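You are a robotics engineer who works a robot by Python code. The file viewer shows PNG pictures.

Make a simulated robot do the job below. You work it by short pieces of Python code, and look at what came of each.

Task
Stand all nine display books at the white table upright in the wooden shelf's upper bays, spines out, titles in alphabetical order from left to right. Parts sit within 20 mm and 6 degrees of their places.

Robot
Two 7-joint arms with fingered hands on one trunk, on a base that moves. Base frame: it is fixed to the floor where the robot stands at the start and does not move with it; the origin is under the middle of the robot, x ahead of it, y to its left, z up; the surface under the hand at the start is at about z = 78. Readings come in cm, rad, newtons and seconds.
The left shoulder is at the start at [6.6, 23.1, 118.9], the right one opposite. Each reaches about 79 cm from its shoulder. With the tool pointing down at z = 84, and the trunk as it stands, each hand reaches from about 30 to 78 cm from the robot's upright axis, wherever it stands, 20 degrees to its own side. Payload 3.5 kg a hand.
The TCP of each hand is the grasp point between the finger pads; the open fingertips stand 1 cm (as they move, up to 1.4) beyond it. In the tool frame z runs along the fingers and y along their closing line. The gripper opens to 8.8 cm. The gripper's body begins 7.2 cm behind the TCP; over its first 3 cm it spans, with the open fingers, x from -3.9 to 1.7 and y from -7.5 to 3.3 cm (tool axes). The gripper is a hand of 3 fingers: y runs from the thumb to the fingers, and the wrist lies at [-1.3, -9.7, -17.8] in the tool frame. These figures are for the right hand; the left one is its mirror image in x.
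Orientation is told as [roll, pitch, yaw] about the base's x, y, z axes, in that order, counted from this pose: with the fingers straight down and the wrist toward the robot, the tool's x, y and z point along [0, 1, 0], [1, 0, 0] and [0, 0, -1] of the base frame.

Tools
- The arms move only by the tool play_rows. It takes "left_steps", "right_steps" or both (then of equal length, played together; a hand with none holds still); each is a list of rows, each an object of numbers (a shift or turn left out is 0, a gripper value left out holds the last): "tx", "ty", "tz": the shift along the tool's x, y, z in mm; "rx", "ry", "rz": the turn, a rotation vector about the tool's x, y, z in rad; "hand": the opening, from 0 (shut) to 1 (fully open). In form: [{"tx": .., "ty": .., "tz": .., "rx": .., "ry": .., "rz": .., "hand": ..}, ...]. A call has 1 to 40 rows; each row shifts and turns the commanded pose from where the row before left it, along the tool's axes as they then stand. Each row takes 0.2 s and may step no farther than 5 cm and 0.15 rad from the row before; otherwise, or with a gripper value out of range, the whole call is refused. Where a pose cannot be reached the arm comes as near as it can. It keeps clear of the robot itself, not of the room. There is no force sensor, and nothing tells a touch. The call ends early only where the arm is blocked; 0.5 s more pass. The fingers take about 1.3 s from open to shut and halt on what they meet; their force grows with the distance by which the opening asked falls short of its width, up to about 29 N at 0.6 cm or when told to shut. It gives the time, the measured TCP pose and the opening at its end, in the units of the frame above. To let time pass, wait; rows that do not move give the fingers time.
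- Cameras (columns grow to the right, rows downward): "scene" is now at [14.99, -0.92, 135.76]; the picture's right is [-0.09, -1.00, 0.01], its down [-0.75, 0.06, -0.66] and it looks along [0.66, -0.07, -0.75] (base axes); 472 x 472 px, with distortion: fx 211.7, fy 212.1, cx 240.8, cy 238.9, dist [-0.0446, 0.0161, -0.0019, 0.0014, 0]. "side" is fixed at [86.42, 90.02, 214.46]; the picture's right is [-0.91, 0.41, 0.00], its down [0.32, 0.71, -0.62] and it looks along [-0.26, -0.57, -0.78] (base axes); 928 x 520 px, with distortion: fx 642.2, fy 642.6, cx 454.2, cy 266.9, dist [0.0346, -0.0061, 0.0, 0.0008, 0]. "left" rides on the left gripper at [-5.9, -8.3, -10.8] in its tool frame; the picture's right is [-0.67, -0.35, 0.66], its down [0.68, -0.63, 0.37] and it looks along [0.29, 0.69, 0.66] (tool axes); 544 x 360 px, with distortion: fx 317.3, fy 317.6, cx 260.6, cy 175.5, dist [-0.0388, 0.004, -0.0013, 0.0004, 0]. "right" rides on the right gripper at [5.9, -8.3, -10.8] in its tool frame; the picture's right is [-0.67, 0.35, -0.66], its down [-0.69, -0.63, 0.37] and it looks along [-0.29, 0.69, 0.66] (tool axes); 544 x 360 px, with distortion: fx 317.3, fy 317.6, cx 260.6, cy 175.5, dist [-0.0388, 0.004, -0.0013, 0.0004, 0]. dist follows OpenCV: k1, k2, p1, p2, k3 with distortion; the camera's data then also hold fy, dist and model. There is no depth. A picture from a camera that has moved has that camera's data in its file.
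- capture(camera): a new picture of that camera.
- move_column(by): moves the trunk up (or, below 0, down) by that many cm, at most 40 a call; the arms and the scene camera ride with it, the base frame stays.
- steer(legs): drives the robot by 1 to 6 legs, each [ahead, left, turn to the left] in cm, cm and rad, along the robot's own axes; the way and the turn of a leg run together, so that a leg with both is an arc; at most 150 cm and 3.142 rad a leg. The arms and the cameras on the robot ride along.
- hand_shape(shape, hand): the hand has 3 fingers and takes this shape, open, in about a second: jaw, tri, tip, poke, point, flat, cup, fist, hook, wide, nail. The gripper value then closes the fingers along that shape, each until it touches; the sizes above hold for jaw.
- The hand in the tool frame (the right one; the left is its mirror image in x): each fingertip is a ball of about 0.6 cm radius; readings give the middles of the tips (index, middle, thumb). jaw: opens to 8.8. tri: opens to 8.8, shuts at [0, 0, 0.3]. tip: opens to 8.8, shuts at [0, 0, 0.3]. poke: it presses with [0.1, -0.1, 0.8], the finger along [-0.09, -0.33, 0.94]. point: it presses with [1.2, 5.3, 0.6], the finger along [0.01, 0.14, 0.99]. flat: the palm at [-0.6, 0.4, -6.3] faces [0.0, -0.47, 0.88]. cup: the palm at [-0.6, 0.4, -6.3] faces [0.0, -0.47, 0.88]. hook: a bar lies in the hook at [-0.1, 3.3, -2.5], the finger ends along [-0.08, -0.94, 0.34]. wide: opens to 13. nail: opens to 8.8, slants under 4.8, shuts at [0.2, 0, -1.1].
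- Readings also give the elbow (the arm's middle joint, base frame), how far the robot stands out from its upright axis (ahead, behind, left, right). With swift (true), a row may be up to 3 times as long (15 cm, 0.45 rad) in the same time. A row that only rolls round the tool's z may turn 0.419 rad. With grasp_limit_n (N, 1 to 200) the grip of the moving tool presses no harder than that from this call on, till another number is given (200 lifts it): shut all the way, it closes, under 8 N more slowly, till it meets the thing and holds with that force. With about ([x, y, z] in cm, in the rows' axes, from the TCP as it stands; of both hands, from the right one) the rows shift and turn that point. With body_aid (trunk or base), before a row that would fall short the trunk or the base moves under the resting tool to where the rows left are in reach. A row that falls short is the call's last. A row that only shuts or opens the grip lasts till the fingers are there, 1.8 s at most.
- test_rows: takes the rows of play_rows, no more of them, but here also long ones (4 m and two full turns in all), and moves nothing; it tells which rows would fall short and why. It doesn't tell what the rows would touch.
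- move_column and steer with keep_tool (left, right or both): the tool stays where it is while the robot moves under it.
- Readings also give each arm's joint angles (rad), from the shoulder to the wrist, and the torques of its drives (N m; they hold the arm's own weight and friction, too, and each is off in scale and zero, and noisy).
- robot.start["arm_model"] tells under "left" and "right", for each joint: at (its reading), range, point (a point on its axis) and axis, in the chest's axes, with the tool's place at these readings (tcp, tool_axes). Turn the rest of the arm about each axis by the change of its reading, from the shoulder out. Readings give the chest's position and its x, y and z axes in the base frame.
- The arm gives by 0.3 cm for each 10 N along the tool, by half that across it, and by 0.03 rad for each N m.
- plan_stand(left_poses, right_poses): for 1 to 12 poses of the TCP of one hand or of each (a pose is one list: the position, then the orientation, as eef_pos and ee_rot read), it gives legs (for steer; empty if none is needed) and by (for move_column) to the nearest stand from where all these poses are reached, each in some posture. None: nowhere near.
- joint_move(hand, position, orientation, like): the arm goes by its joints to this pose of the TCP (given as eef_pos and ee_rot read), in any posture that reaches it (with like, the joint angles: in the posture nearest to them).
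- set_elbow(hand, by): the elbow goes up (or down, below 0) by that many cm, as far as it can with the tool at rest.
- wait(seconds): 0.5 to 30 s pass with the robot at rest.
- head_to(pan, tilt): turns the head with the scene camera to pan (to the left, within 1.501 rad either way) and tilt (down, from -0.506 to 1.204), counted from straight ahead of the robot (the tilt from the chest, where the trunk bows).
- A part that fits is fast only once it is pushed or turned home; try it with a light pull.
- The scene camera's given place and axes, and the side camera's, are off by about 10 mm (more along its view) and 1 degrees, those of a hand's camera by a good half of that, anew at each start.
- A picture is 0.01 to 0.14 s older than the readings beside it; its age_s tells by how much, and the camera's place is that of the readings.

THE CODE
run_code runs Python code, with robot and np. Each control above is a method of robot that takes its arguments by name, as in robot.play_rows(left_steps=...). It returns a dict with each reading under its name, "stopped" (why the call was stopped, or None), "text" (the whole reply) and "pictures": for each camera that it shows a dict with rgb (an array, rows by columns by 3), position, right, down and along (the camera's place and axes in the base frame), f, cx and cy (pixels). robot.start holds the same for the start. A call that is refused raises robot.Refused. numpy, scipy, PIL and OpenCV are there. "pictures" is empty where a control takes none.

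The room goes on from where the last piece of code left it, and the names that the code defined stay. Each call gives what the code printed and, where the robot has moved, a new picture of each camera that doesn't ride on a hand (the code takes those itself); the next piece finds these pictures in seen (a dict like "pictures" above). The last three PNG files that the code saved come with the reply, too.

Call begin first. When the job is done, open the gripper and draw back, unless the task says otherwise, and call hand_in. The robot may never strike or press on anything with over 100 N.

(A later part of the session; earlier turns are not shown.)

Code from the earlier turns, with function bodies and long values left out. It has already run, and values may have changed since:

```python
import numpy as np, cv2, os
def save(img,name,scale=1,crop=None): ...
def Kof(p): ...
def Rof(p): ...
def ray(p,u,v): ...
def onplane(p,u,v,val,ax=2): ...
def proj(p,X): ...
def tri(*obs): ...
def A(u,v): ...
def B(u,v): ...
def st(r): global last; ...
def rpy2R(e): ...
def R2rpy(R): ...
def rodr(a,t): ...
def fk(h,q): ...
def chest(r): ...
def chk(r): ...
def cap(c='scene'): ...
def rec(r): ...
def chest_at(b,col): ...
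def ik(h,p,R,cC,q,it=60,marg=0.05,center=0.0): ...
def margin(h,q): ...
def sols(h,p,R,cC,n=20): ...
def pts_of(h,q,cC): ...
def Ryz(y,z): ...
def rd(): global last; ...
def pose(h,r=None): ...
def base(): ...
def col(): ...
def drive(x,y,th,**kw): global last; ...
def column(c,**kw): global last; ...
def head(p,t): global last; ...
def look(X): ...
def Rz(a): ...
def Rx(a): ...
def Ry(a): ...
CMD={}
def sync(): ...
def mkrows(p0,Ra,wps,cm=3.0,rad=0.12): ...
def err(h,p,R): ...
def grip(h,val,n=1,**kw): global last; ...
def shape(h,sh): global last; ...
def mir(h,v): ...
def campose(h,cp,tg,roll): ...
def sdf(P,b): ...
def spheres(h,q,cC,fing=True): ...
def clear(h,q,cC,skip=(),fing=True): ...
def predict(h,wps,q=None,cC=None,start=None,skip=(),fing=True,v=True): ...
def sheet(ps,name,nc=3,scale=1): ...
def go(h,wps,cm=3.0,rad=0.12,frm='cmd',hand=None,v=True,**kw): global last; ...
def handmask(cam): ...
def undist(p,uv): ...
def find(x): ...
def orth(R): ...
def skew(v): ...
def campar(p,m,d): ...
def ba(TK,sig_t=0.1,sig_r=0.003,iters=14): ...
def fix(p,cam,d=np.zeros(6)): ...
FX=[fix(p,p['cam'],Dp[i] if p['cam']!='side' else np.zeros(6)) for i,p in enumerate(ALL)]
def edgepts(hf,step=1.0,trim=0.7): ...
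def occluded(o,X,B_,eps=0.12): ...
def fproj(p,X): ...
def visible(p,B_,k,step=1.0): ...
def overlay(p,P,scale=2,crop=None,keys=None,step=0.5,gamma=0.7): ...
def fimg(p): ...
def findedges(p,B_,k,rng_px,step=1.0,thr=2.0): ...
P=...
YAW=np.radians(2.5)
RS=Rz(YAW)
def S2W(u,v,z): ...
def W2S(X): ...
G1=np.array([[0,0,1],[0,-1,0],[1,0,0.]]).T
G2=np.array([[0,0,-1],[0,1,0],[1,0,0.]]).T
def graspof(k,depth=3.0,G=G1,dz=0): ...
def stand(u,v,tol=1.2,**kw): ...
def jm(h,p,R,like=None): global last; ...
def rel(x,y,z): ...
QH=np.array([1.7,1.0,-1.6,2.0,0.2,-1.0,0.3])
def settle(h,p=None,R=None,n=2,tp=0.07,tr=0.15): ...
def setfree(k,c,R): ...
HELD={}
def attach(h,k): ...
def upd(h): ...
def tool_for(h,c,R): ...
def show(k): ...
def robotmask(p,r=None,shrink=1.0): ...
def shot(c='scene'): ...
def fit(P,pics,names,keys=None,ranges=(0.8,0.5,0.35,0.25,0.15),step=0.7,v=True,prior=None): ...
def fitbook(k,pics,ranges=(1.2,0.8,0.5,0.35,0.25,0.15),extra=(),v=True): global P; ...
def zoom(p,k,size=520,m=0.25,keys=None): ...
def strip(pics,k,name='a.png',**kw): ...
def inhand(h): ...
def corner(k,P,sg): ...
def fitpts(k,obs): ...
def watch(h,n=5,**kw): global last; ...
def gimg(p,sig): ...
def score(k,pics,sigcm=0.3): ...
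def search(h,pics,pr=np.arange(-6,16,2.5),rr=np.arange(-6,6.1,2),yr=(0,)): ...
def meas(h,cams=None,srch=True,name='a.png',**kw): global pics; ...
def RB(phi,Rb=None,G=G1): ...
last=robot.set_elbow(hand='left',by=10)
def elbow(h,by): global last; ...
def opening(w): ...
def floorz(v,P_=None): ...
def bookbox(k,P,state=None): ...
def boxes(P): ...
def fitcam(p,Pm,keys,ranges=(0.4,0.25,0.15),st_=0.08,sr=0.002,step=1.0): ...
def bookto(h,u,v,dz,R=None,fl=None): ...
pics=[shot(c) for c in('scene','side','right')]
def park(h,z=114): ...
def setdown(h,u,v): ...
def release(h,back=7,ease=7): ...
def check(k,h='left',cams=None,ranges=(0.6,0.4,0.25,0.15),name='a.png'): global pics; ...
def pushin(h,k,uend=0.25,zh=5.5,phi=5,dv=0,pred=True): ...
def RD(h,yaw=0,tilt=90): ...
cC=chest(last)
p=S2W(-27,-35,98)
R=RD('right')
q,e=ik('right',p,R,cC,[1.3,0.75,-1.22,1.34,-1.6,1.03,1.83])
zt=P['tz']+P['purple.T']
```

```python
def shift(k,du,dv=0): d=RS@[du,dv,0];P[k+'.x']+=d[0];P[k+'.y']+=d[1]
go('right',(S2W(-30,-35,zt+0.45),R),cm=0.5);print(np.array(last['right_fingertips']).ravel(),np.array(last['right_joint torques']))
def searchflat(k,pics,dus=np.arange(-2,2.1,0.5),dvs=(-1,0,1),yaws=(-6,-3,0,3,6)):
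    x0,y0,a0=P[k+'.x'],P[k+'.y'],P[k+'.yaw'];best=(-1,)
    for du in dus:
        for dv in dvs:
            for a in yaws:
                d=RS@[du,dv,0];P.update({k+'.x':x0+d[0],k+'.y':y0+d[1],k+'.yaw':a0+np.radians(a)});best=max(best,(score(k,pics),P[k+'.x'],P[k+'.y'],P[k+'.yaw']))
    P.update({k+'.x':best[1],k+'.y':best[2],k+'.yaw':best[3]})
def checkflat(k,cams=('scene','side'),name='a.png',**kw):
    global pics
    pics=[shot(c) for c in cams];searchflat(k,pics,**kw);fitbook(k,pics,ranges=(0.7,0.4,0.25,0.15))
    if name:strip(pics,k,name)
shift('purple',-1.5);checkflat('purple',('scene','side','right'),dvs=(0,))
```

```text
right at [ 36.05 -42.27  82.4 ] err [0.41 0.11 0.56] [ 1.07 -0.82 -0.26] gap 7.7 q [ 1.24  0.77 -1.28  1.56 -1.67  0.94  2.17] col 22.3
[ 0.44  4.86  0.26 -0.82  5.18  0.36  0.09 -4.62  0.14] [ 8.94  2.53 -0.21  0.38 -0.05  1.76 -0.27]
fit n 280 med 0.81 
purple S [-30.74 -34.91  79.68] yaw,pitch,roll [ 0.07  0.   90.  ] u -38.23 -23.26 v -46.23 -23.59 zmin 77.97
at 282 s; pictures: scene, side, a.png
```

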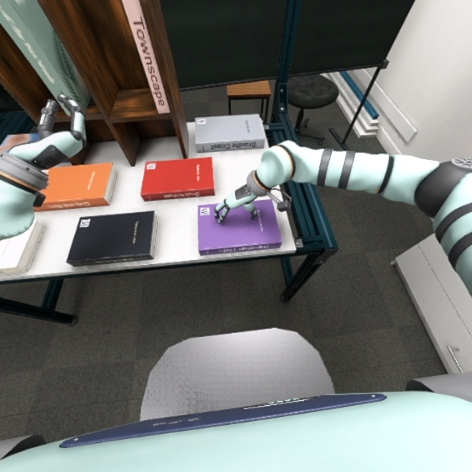

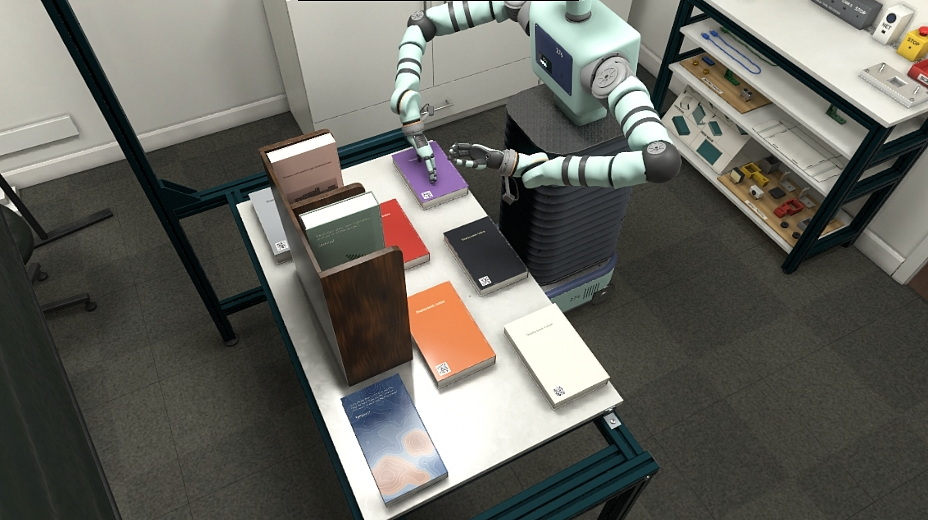

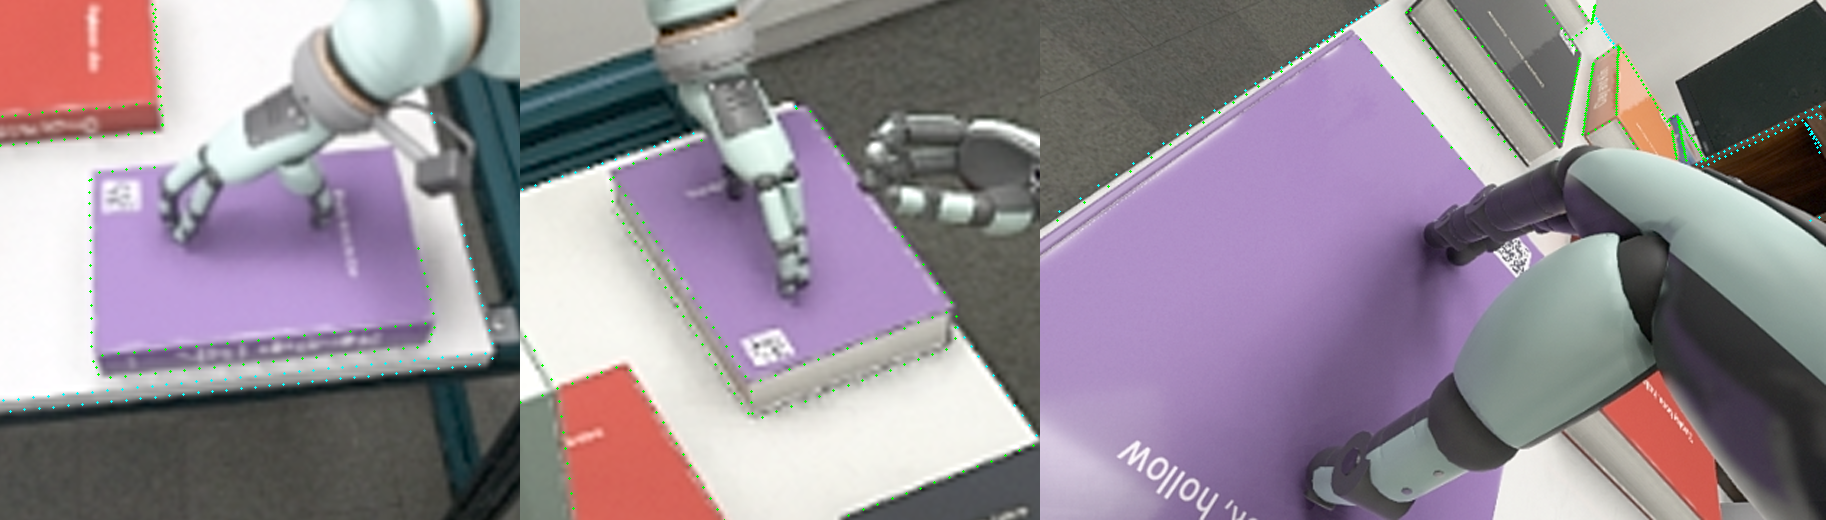

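```python
R=RD('right');zp=P['tz']+1.75
go('right',[(S2W(-30,-35,zt+3),R),(S2W(-20.8,-35,zt+3),R)],cm=1.5);grip('right',1.0);settle('right')
go('right',(S2W(-20.8,-35,zp),R),cm=0.8);settle('right',n=1)
go('right',(S2W(-25.5,-35,zp),R),cm=0.5);print(np.array(last['right_fingertips']).ravel(),np.array(last['right_joint torques']))
shift('purple',-3);checkflat('purple',('scene','side','right'),dvs=(0,))
```

```text
right at [ 44.9  -41.87  84.42] err [0.06 0.11 0.03] [ 0.02 -0.52 -0.02] gap 8.51 q [ 1.36  0.58 -1.25  1.06 -1.51  1.16  1.78] col 22.3
right gap 8.51 [ 0.44  4.86  0.26 -1.05  4.99  0.45  0.01 -5.    0.12] None
right settled S [-20.77 -34.83  84.36] err [ 0.02  0.17 -0.03] [ 0.05  0.23 -0.08] q [ 1.36  0.58 -1.25  1.04 -1.51  1.17  1.77]
right at [ 44.94 -42.01  79.63] err [ 0.1  -0.03 -0.09] [ 0.05  0.23 -0.14] gap 8.51 q [ 1.3   0.5  -1.25  0.92 -1.49  1.13  1.68] col 22.3
right settled S [-20.78 -35.01  79.69] err [ 0.02 -0.01 -0.03] [ 0.07 -0.23  0.49] q [ 1.3   0.51 -1.25  0.94 -1.5   1.13  1.68]
right at [ 40.04 -42.06  79.63] err [-0.1   0.12 -0.09] [ 0.07 -0.23  0.49] gap 8.35 q [ 1.25  0.64 -1.28  1.27 -1.58  1.    1.93] col 22.3
[ 0.47  4.97  0.16 -1.05  4.99  0.45  0.01 -5.    0.12] [19.09  3.66  3.52  1.05  0.23 -0.11 -0.12]
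fit n 228 med 0.67 
purple S [-34.03 -35.26  79.68] yaw,pitch,roll [ 2.96  0.   90.  ] u -42.07 -25.99 v -46.94 -23.58 zmin 77.97
at 293 s; pictures: scene, side, a.png
```

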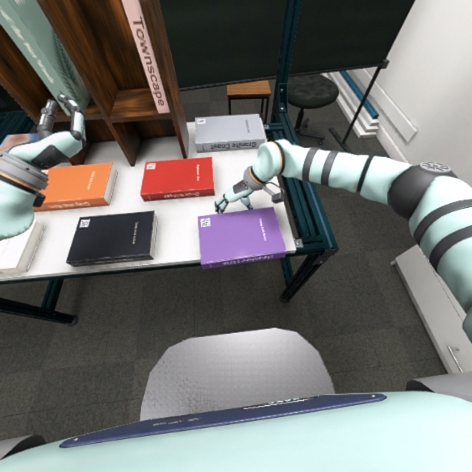

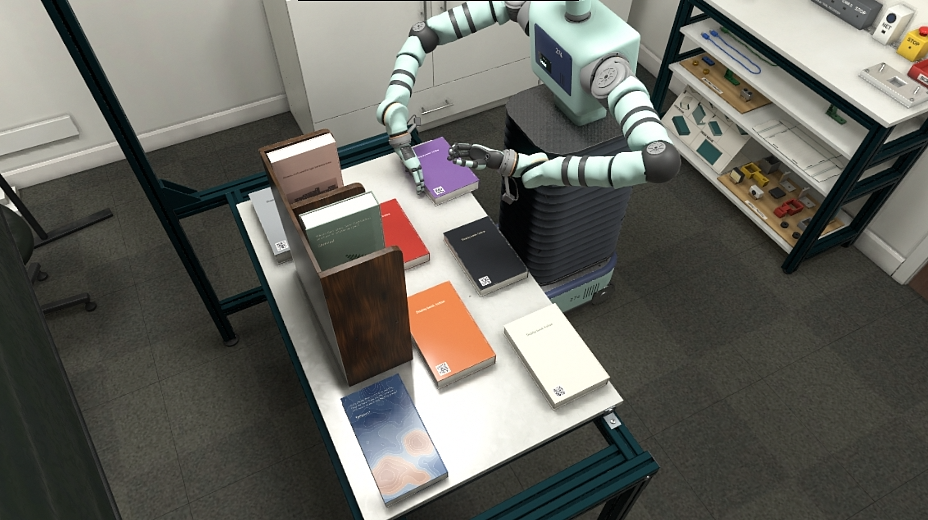

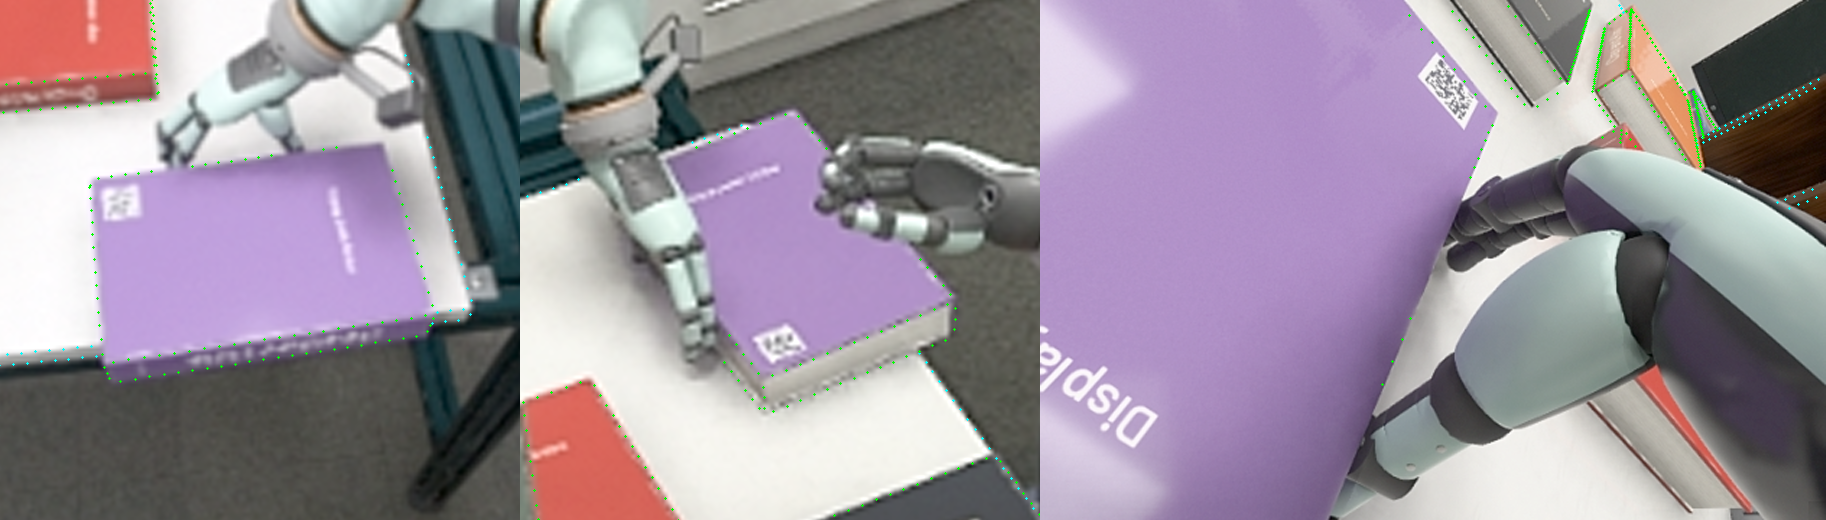

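```python
R=RD('right',-2.5)
go('right',[(S2W(-26.3,-35,zp),R),(S2W(-28.2,-35,zp),R)],cm=0.4,rad=0.03)
go('right',[(S2W(-27,-35,zp),R),(S2W(-27,-35,92),R),(S2W(-27,-55,104),R)],cm=2.5)
shift('purple',-2.7);checkflat('purple',dvs=(0,),yaws=(-3,0))
def uz(p,v,uu,zz):
    return fproj(p,np.array([S2W(uu,v,zz)]))[0]
ims=[]
for i in(3,6,2,7):
    p=FX[i];c=uz(p,0,-39.17,76);im=cv2.resize((255*(p['rgb']/255.)**0.5).astype(np.uint8),None,fx=8,fy=8,interpolation=cv2.INTER_CUBIC)
    for zz in(77.97,76.1,74,72,70):
        q=(uz(p,0,-39.17,zz)+.5)*8-.5;cv2.circle(im,(int(q[0]),int(q[1])),3,(255,0,0),-1)
    x,y=(c*8).astype(int);ims.append(im[y-120:y+200,x-150:x+150])
save(np.hstack(ims),'b.png')
```

```text
right at [ 37.28 -42.25  79.64] err [-0.16  0.05 -0.08] [-0.17 -0.12  0.3 ] gap 8.6 q [ 1.22  0.71 -1.31  1.45 -1.67  0.92  2.14] col 22.3
right at [ 39.42 -62.37 103.93] err [-0.09 -0.14 -0.07] [ 0.   -0.34  0.3 ] gap 8.6 q [ 1.45  1.32 -1.11  1.55 -1.36  1.52  1.68] col 22.3
fit n 280 med 0.74 
purple S [-36.86 -35.17  79.68] yaw,pitch,roll [ 0.38  0.   90.  ] u -44.41 -29.32 v -46.53 -23.81 zmin 77.97
at 299 s; pictures: scene, side, a.png, b.png
```

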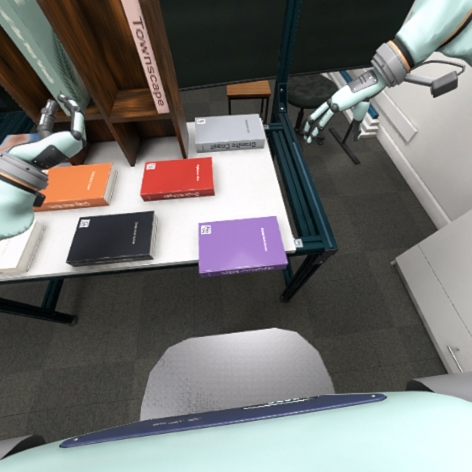

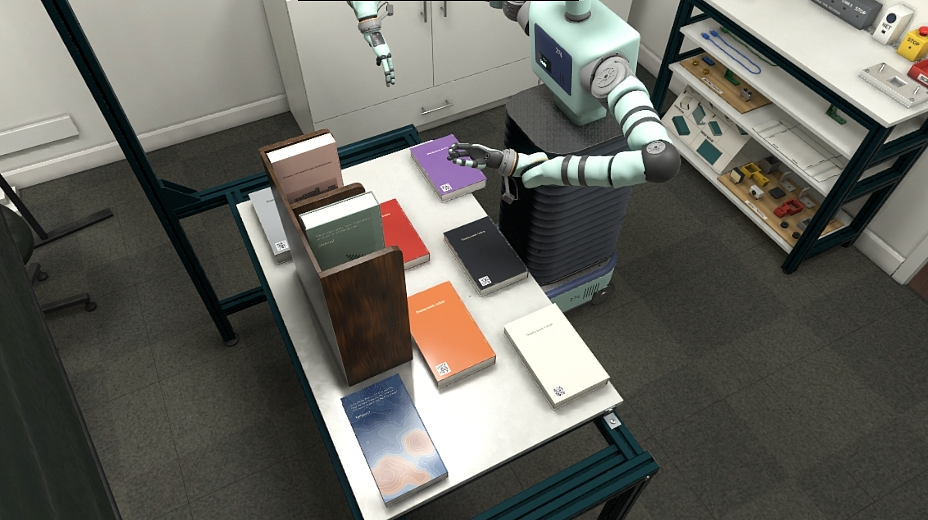

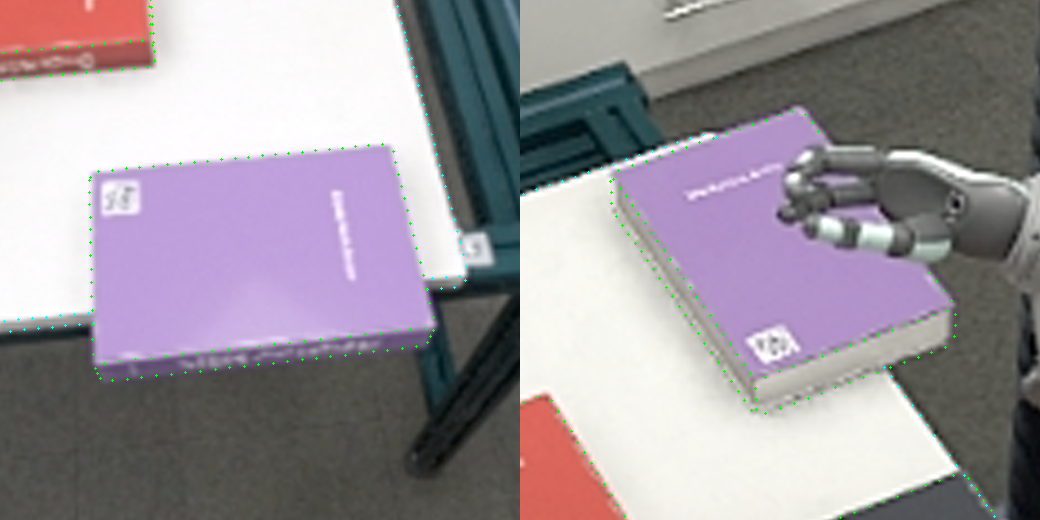

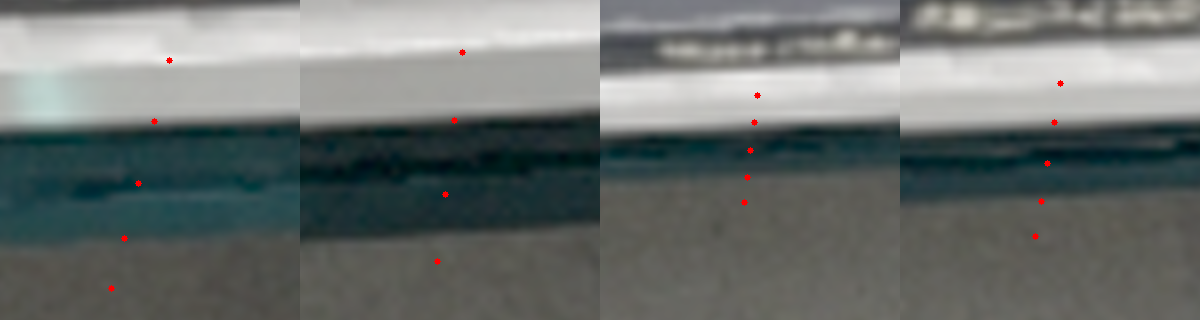

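```python
stand(-90,-35)
def flatgrasp(k,phi=43,depth=3.2,dz=0.5):
    c,R,hf=bookbox(k,P);return c+R@np.array([-hf[0]+depth,0,dz]),RB(phi,R)
gp,gR=flatgrasp('purple');print(W2S(gp))
pre=gp+RS@[-6.5,0,0]
wp=[(pre+RS@[2,10,17],RB(43,RS@Rx(np.radians(45)))),(pre+[0,0,6],gR),(pre,gR),(gp,gR)]
_=predict('left',wp+[(gp+[0,0,5],gR),(gp+RS@[5,0,18],RB(43,RS@Rx(np.radians(45)))),(gp+RS@[9,0,29],RB(43))],fing=False)
```

```text
stand [-89.89 -35.16] 0.037
[-41.13 -35.7   79.68]
  -> [ 19.63 -33.77  96.68] e 0.01 marg 0.25 q6 0.71 (14.3, 'cam', 'books') [ 1.05  1.24 -1.59  2.26 -1.09 -0.71 -0.05]
  -> [ 18.06 -43.85  85.68] e 0.02 marg 0.24 q6 0.7 (14.0, 'palm', 'books') [ 1.46  0.71 -1.93  2.19  0.24 -1.19 -1.01]
  -> [ 18.06 -43.85  79.68] e 0.0 marg 0.4 q6 1.13 (12.5, 'palm', 'table') [ 1.33  0.63 -1.97  2.02  0.08 -1.13 -0.98]
  -> [ 24.56 -43.56  79.68] e 0.0 marg 0.58 q6 0.89 (6.1, 'palm', 'table') [ 1.41  0.63 -1.97  1.84  0.04 -0.89 -0.99]
  -> [ 24.56 -43.56  84.68] e 0.0 marg 0.54 q6 0.91 (7.0, 'palm', 'books') [ 1.53  0.69 -1.96  1.97  0.17 -0.92 -1.02]
  -> [ 29.55 -43.35  97.68] e 0.01 marg 0.53 q6 0.44 (7.4, 'palm', 'books') [ 1.06  0.84 -1.3   1.9  -0.75 -0.44 -0.47]
  -> [ 33.55 -43.17 108.68] e 0.01 marg 0.65 q6 0.22 (10.5, 'cam', 'books') [ 0.83  0.47 -0.82  1.68 -1.72 -0.53  0.64]
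at 300 s; pictures: scene, side
```

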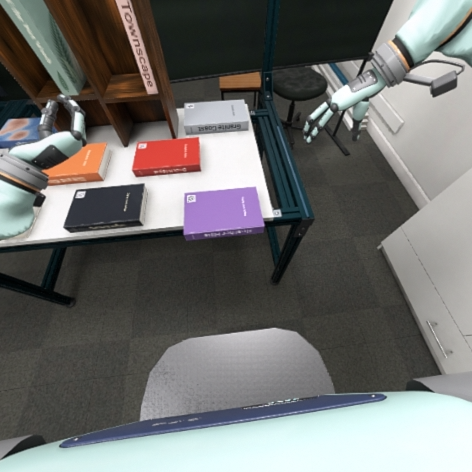

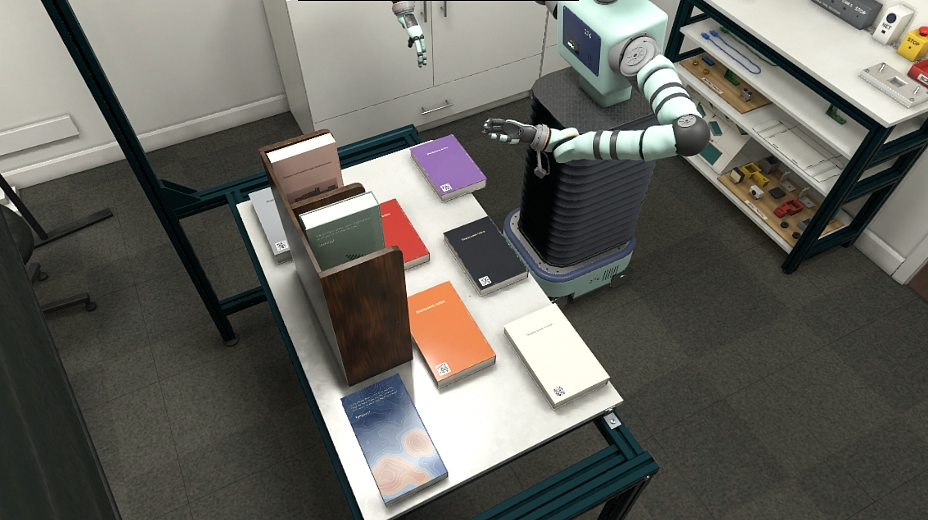

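```python
go('left',wp[:3],cm=3,hand=opening(6.2));settle('left')
look(gp);check('purple',ranges=(0.4,0.25,0.15))
```

```text
left at [ 18.07 -43.63  79.56] err [ 0.01  0.22 -0.12] [-0.04 -0.33 -0.02] gap 6.27 q [ 1.32  0.64 -1.97  2.04  0.07 -1.15 -0.97] col 22.4
left settled S [-47.68 -35.82  79.79] err [-0.04 -0.12  0.11] [ 0.12 -0.18  0.03] q [ 1.33  0.63 -1.97  2.04  0.08 -1.16 -0.98]
fit n 345 med 0.64 
purple S [-36.88 -35.14  79.68] yaw,pitch,roll [ 0.14  0.   90.  ] u -44.38 -29.38 v -46.47 -23.81 zmin 77.97
at 307 s; pictures: scene, side, a.png
```

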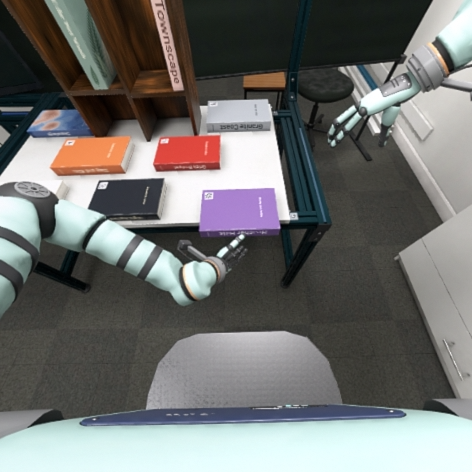

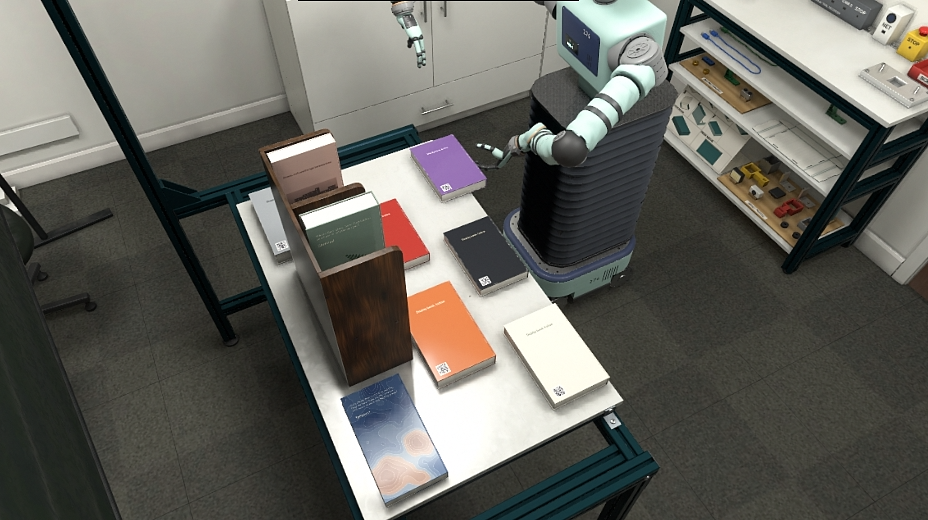

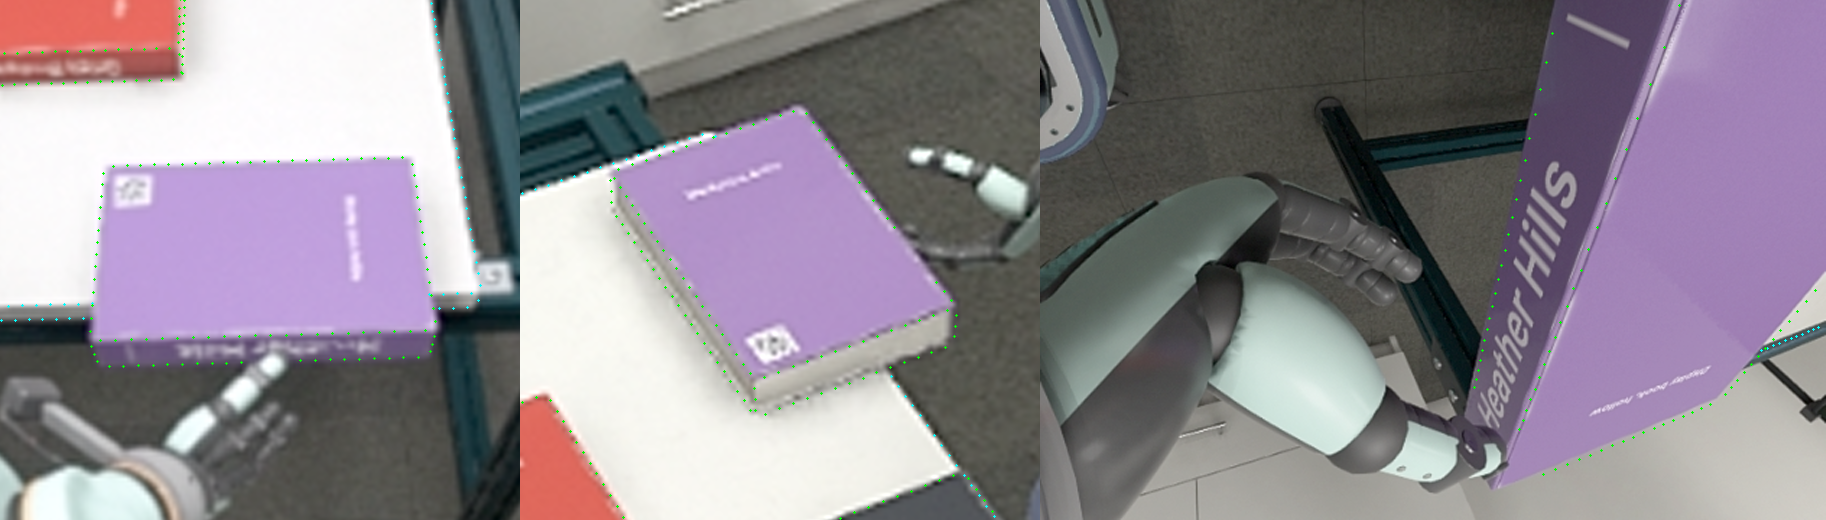

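```python
P=fit(P,pics,['purple.'+n for n in('x','y','yaw','T','W','H')],keys=['purple'],ranges=(0.4,0.25,0.15),v=2,prior={'purple.H':0.1,'purple.W':0.1});strip(pics,'purple','b.png')
gp,gR=flatgrasp('purple',43);gp[2]-=0.15
go('left',(gp,gR),cm=1.0);settle('left',n=1)
grip('left',0.0,grasp_limit_n=10);watch('left',3);attach('left','purple')
go('left',(gp+[0,0,2.0],gR),cm=0.4);watch('left',2)
meas('left',pr=(0,),rr=np.arange(-6,7,3),yr=np.arange(-12,3,2))
```

```text
fit n 349 med 0.66 purple.x=28.80(±0.01) purple.y=-42.82(±0.02) purple.yaw=2.54(±0.08) purple.T=3.39(±0.01) purple.W=14.98(±0.02) purple.H=22.53(±0.03)
left at [ 24.75 -43.52  79.65] err [ 0.21 -0.01  0.13] [ 0.11 -0.18  0.32] gap 6.27 q [ 1.42  0.63 -1.98  1.86  0.04 -0.91 -0.98] col 22.4
left settled S [-41.24 -35.71  79.44] err [-0.09 -0.07 -0.08] [ 0.18 -0.12 -0.25] q [ 1.42  0.63 -1.98  1.86  0.03 -0.9  -0.98]
left gap 3.02 [-0.52  1.93  0.32  0.92  1.92  0.22  0.03 -2.52  0.15] None
312.2 3.01 [-0.44  1.82  0.27  0.92  1.92  0.22 -0.05 -2.37  0.17] [-0.52 -0.28 -0.02]
312.5 2.93 [-0.44  1.82  0.27  0.92  1.92  0.22 -0.05 -2.37  0.17] [-0.5  -0.29 -0.05]
312.8 2.93 [-0.44  1.82  0.27  0.92  1.92  0.22  0.01 -2.43  0.32] [-0.47 -0.25 -0.07]
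left at [ 24.31 -43.44  81.4 ] err [-0.23  0.07 -0.12] [ 0.22  0.16 -0.19] gap 2.84 q [ 1.46  0.66 -1.98  1.92  0.09 -0.92 -0.99] col 22.4
314.6 2.84 [-0.44  1.82  0.27  0.97  1.75  0.27 -0.19 -2.33  0.37] [-0.7  -0.37 -0.11]
314.9 2.84 [-0.44  1.82  0.27  0.97  1.75  0.27 -0.06 -2.46  0.28] [-0.64 -0.38 -0.11]
fit n 273 med 0.5 
purple S [-36.97 -35.14  81.53] yaw,pitch,roll [ 0.08  3.94 89.37] u -44.58 -29.36 v -46.44 -23.85 zmin 79.2
 in hand: centre [-3.32 -0.14  2.92] rot(book axes) deg [-2.14 43.13 -3.44] gap 2.84 [-0.44  1.82  0.27  0.97  1.75  0.27 -0.06 -2.46  0.28]
at 315 s; pictures: scene, side, b.png, a.png
```

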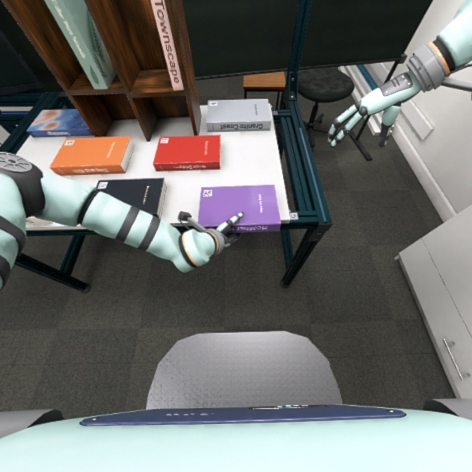

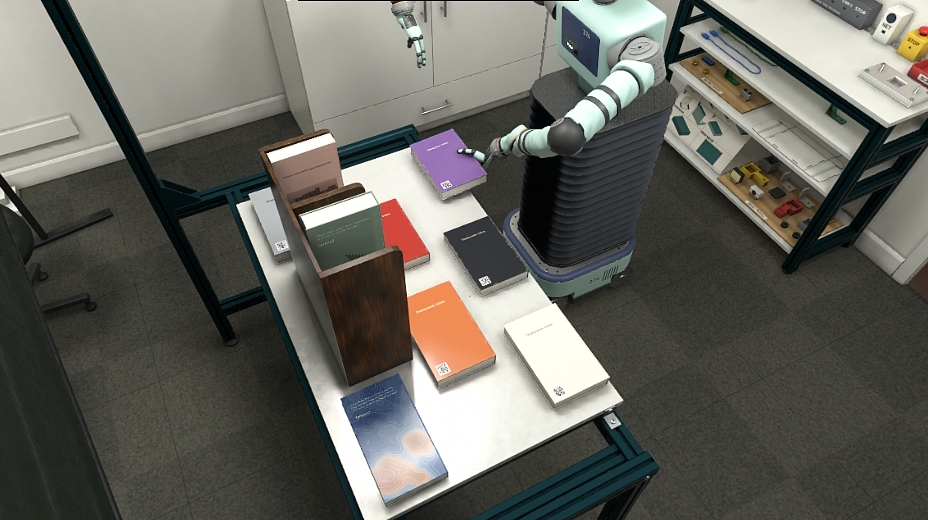

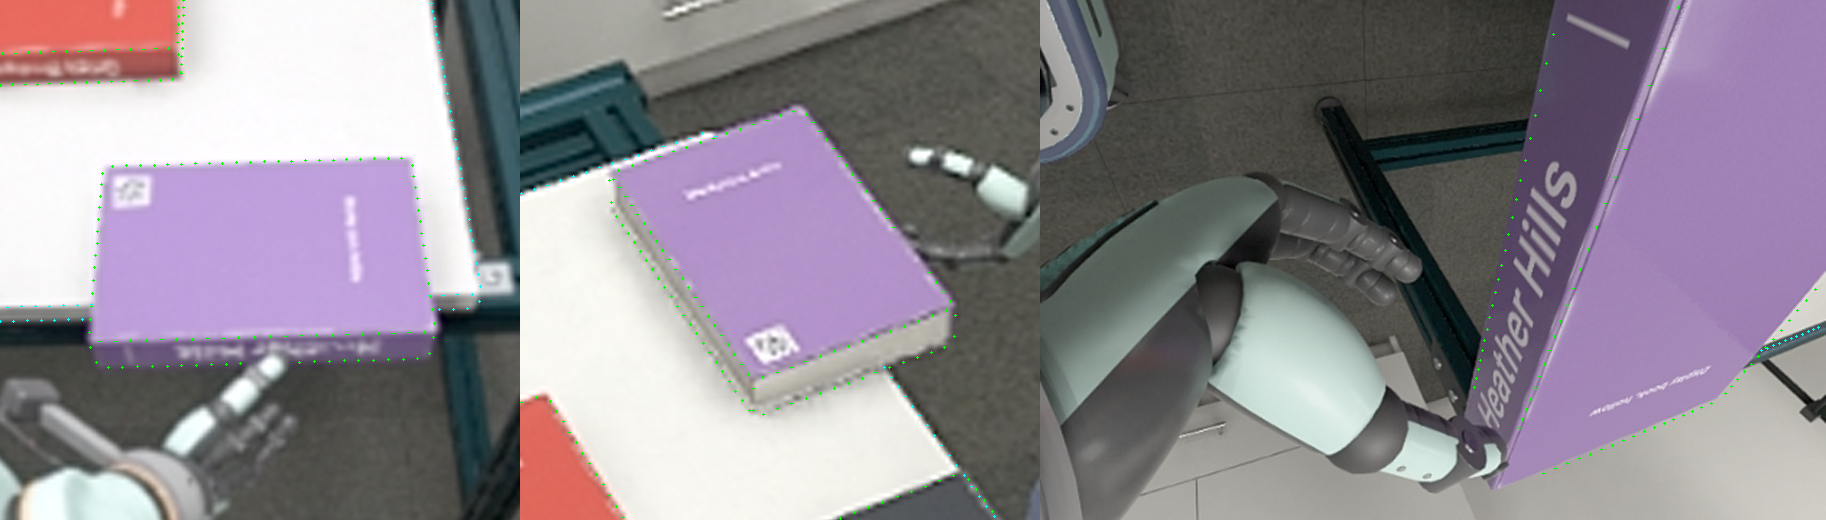

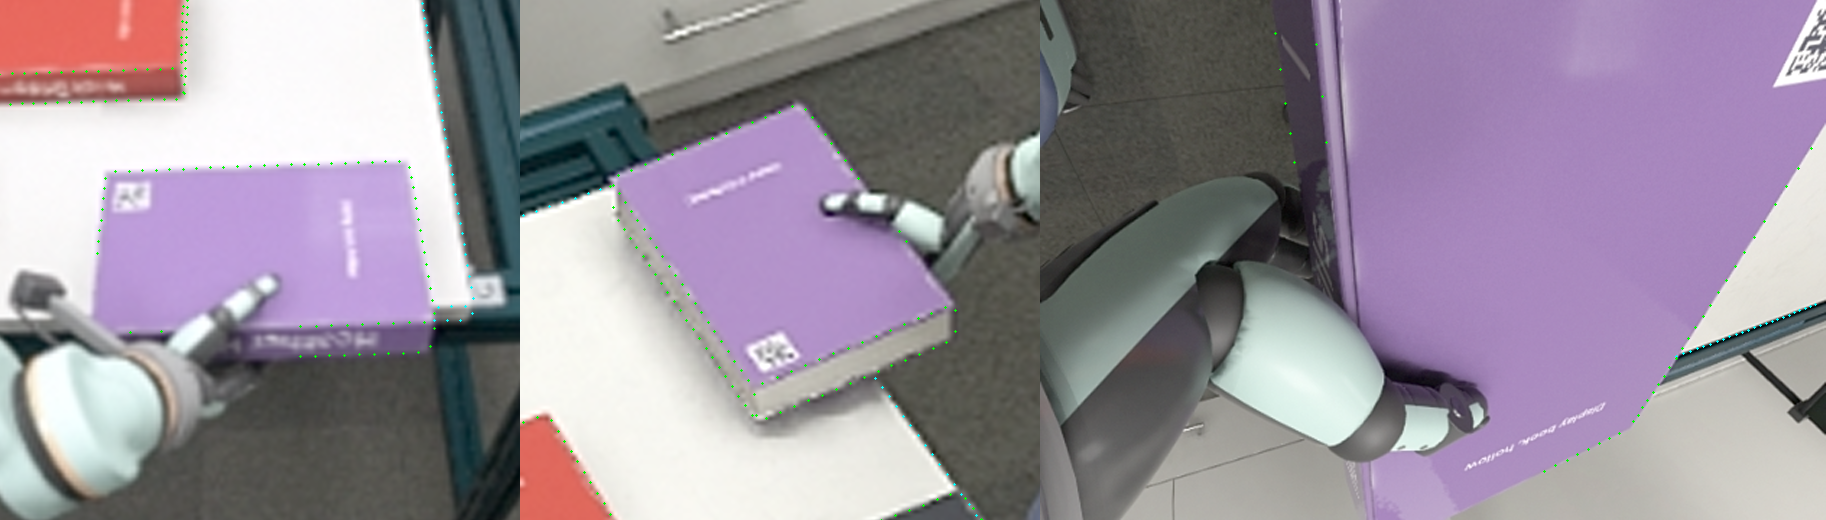

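```python
def elbowto(h,z,tol=2):
    d=z-last[h+'_elbow'][2]
    if abs(d)>tol:elbow(h,d)
def standup(h='left',phi=43):
    p0=CMD[h][0].copy();f=lambda du,dz,a:(p0*[1,1,0]+RS@[du,0,0]+[0,0,80+dz],RB(phi,RS@Rx(np.radians(a))))
    go(h,[f(0.5,8,88),f(4,19,45)],cm=1.2,rad=0.06)
    elbowto(h,114)
    go(h,[f(9,30,0)],cm=1.2,rad=0.06)
    elbowto(h,113)
standup();look(bookbox('purple',P)[0]*0+pose('left')[0])
meas('left',pr=np.arange(0,9,2),rr=(-2,0,2),yr=(0,2,4))
```

```text
left at [ 28.26 -43.33  98.98] err [-0.27  0.   -0.02] [ 0.09 -0.07 -0.23] gap 2.84 q [ 1.11  0.89 -1.35  2.   -0.66 -0.52 -0.49] col 22.4
elbow [7.77, -5.36, 113.48] [ 1.49  0.89 -1.81  1.99 -0.74 -0.84  0.02] None
left at [ 33.38 -43.17 110.19] err [-0.15 -0.06  0.19] [-0.22 -0.22 -0.51] gap 2.87 q [ 1.26  0.71 -1.39  1.74 -1.07 -1.11  0.73] col 22.4
elbow [10.39, -10.34, 113.0] [ 1.54  0.72 -1.75  1.75 -0.79 -1.44  0.93] None
fit n 275 med 0.61 
purple S [-27.9  -35.76 109.15] yaw,pitch,roll [-2.05  2.16 -1.59] u -35.87 -19.92 v -38.01 -33.5 zmin 97.57
 in hand: centre [-3.77  0.04  2.5 ] rot(book axes) deg [-1.9  45.34 -1.1 ] gap 2.87 [-0.44  1.82  0.27  0.89  1.74  0.24 -0.03 -2.38  0.23]
at 326 s; pictures: scene, side, a.png
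```

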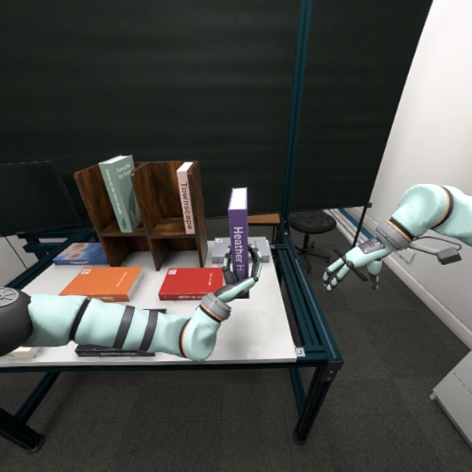

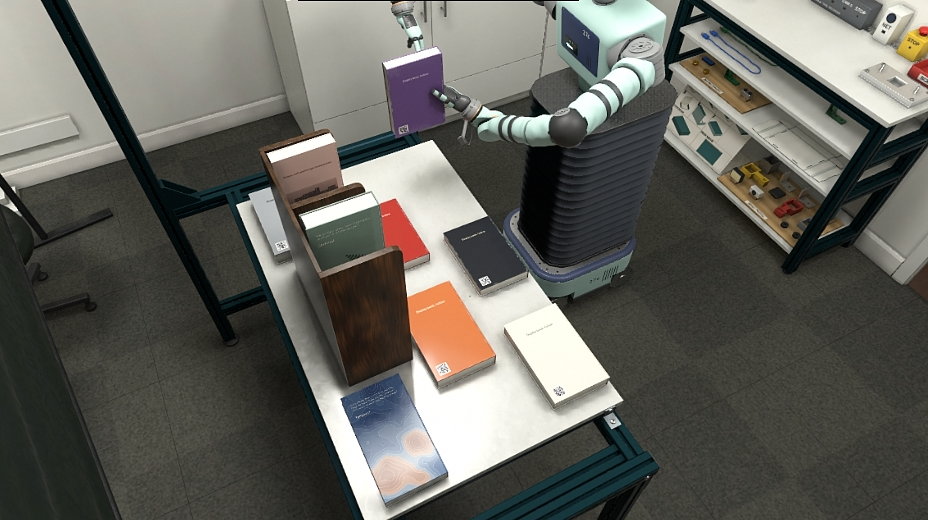

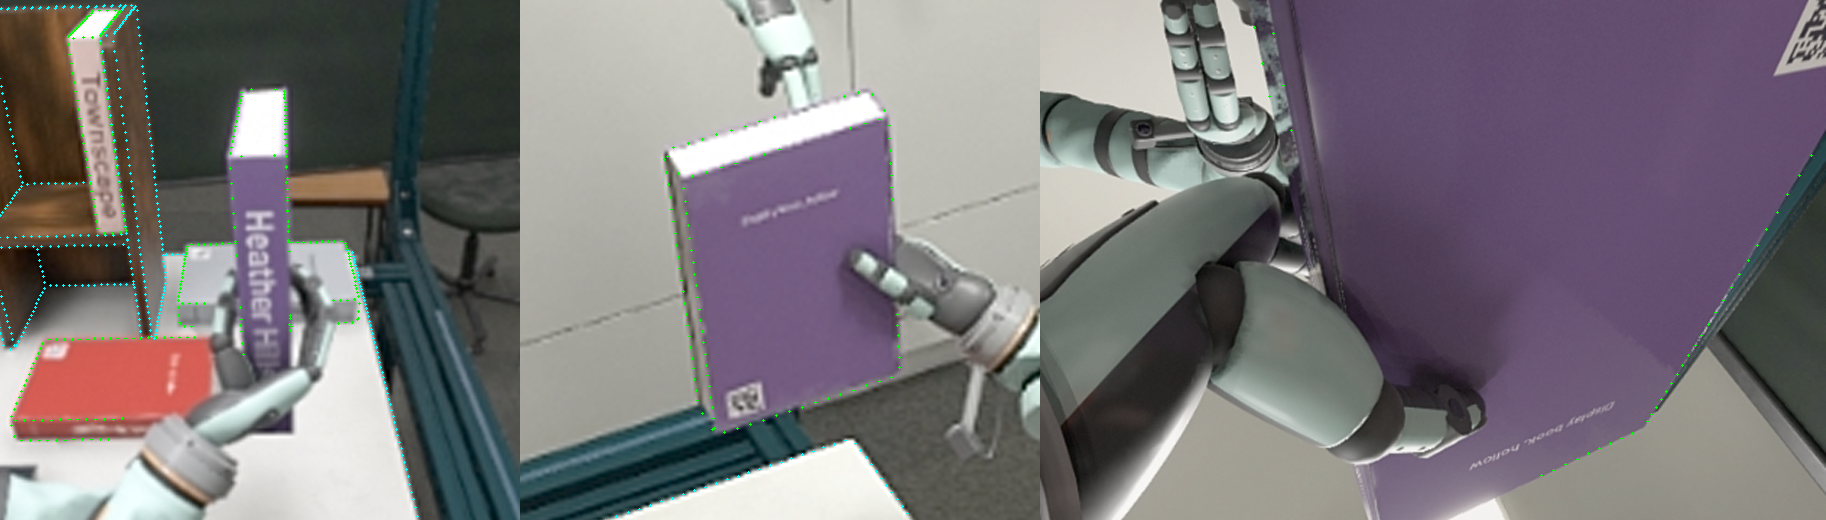

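```python
def lineup(v,h='left',ub=-70.5):
    k=HELD[h][0];b=W2S([*base()[:2],0])
    go(h,bookto(h,b[0]+57.5,b[1]+1.5,2,fl=floorz(v)),cm=1.5,rad=0.05,v=False)
    X=S2W(b[0],v-1.5,0);drive(X[0],X[1],YAW);stand(ub,v-1.5);upd(h);show(k)
    go(h,bookto(h,-P[k+'.W']/2-1.8,v,1.0),cm=1.2,rad=0.05,v=False);settle(h,n=1)
    look(S2W(0,v,108));meas(h,srch=False)
VPU=-2.5
lineup(VPU-0.6)
```

```text
stand [-70.88  -4.76] 0.044
purple S [-13.06  -3.25 109.19] yaw,pitch,roll [-0.09 -0.08 -0.09] u -20.56 -5.55 v -4.97 -1.52 zmin 97.91
left settled S [-13.62  -3.22 108.82] err [ 0.1  -0.   -0.11] [ 0.02  0.04 -0.03] q [ 1.5   0.76 -1.76  1.78 -0.83 -1.47  0.91]
fit n 242 med 0.31 
purple S [ -9.31  -3.04 108.25] yaw,pitch,roll [ 0.16  0.45 -0.45] u -16.89 -1.73 v -4.85 -1.23 zmin 96.91
 in hand: centre [-3.5  -0.04  2.64] rot(book axes) deg [-2.27 45.76 -0.73] gap 2.87 [-0.49  1.82  0.33  0.89  1.74  0.24  0.04 -2.4   0.22]
at 335 s; pictures: scene, side, a.png
```

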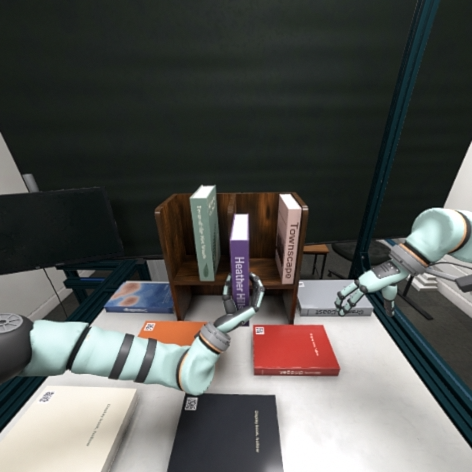

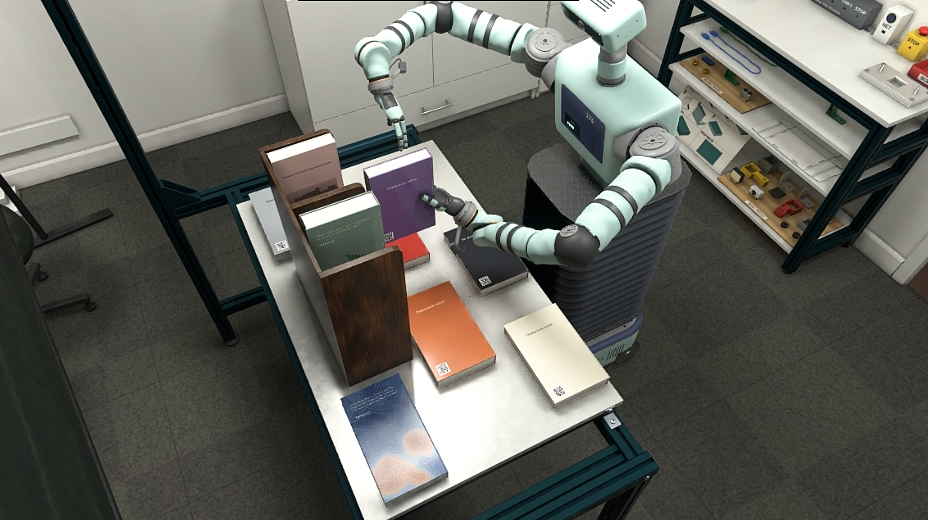

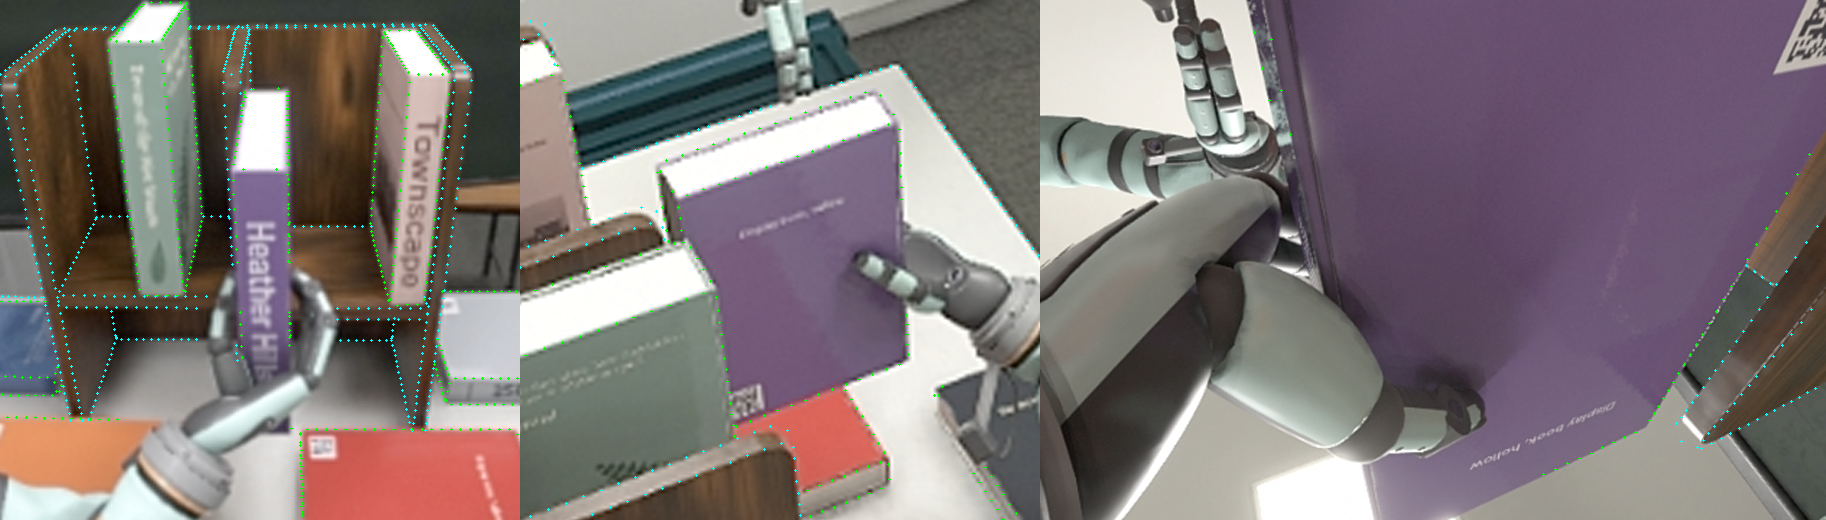

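```python
def insert(v,prot=4.7,h='left',dz=0.6):
    k=HELD[h][0];u=P[k+'.W']/2-prot
    go(h,bookto(h,-P[k+'.W']/2-1.0,v,dz+0.2),cm=0.6,rad=0.03,v=False);settle(h,n=1)
    go(h,bookto(h,(u-P[k+'.W']/2)/2,v,dz+0.1),cm=0.8,v=False);CMD[h]=pose(h)
    go(h,bookto(h,u,v,dz),cm=0.8);meas(h,srch=False,name='b.png');return u
u=insert(VPU-0.5)
setdown('left',u,-2.48)
release('left');check('purple')
```

```text
left settled S [-12.86  -3.17 108.45] err [-0.02  0.    0.04] [0.07 0.12 0.1 ] q [ 1.5   0.74 -1.76  1.73 -0.85 -1.46  0.93]
left at [ 62.62  -9.22 108.15] err [-0.05  0.12 -0.06] [ 0.07  0.12 -0.01] gap 2.72 q [ 1.54  0.56 -1.78  1.15 -0.99 -1.33  1.3 ] col 22.3
fit n 153 med 0.74 
purple S [  2.81  -3.06 107.32] yaw,pitch,roll [ 0.22  1.42 -1.08] u -4.97 10.58 v -5.0 -1.13 zmin 95.85
 in hand: centre [-3.73  0.16  2.49] rot(book axes) deg [-3.26 47.08 -0.07] gap 2.72 [-0.47  1.93  0.42  0.9   1.84  0.44  0.04 -2.4   0.22]
left settled S [ -1.59  -2.59 108.08] err [ 0.05 -0.12  0.05] [ 0.06 -0.21 -0.18] q [ 1.53  0.56 -1.79  1.14 -1.02 -1.34  1.32]
purple S [  2.71  -2.55 107.04] yaw,pitch,roll [-0.29 -0.15  0.16] u -4.82 10.24 v -4.32 -0.78 zmin 95.75
left gap 5.07 [-0.5   3.18  0.36  0.87  3.21  0.27  0.01 -3.28  0.17] None
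left at [ 55.53  -8.87 107.76] err [-0.03  0.07  0.06] [ 0.14 -0.11  0.01] gap 5.07 q [ 1.55  0.74 -1.79  1.63 -0.83 -1.35  1.03] col 22.3
fit n 248 med 0.46 
purple S [  2.66  -2.69 107.06] yaw,pitch,roll [-2.12  0.    0.  ] u -4.88 10.21 v -4.66 -0.71 zmin 95.8
at 346 s; pictures: scene, side, b.png, a.png
```

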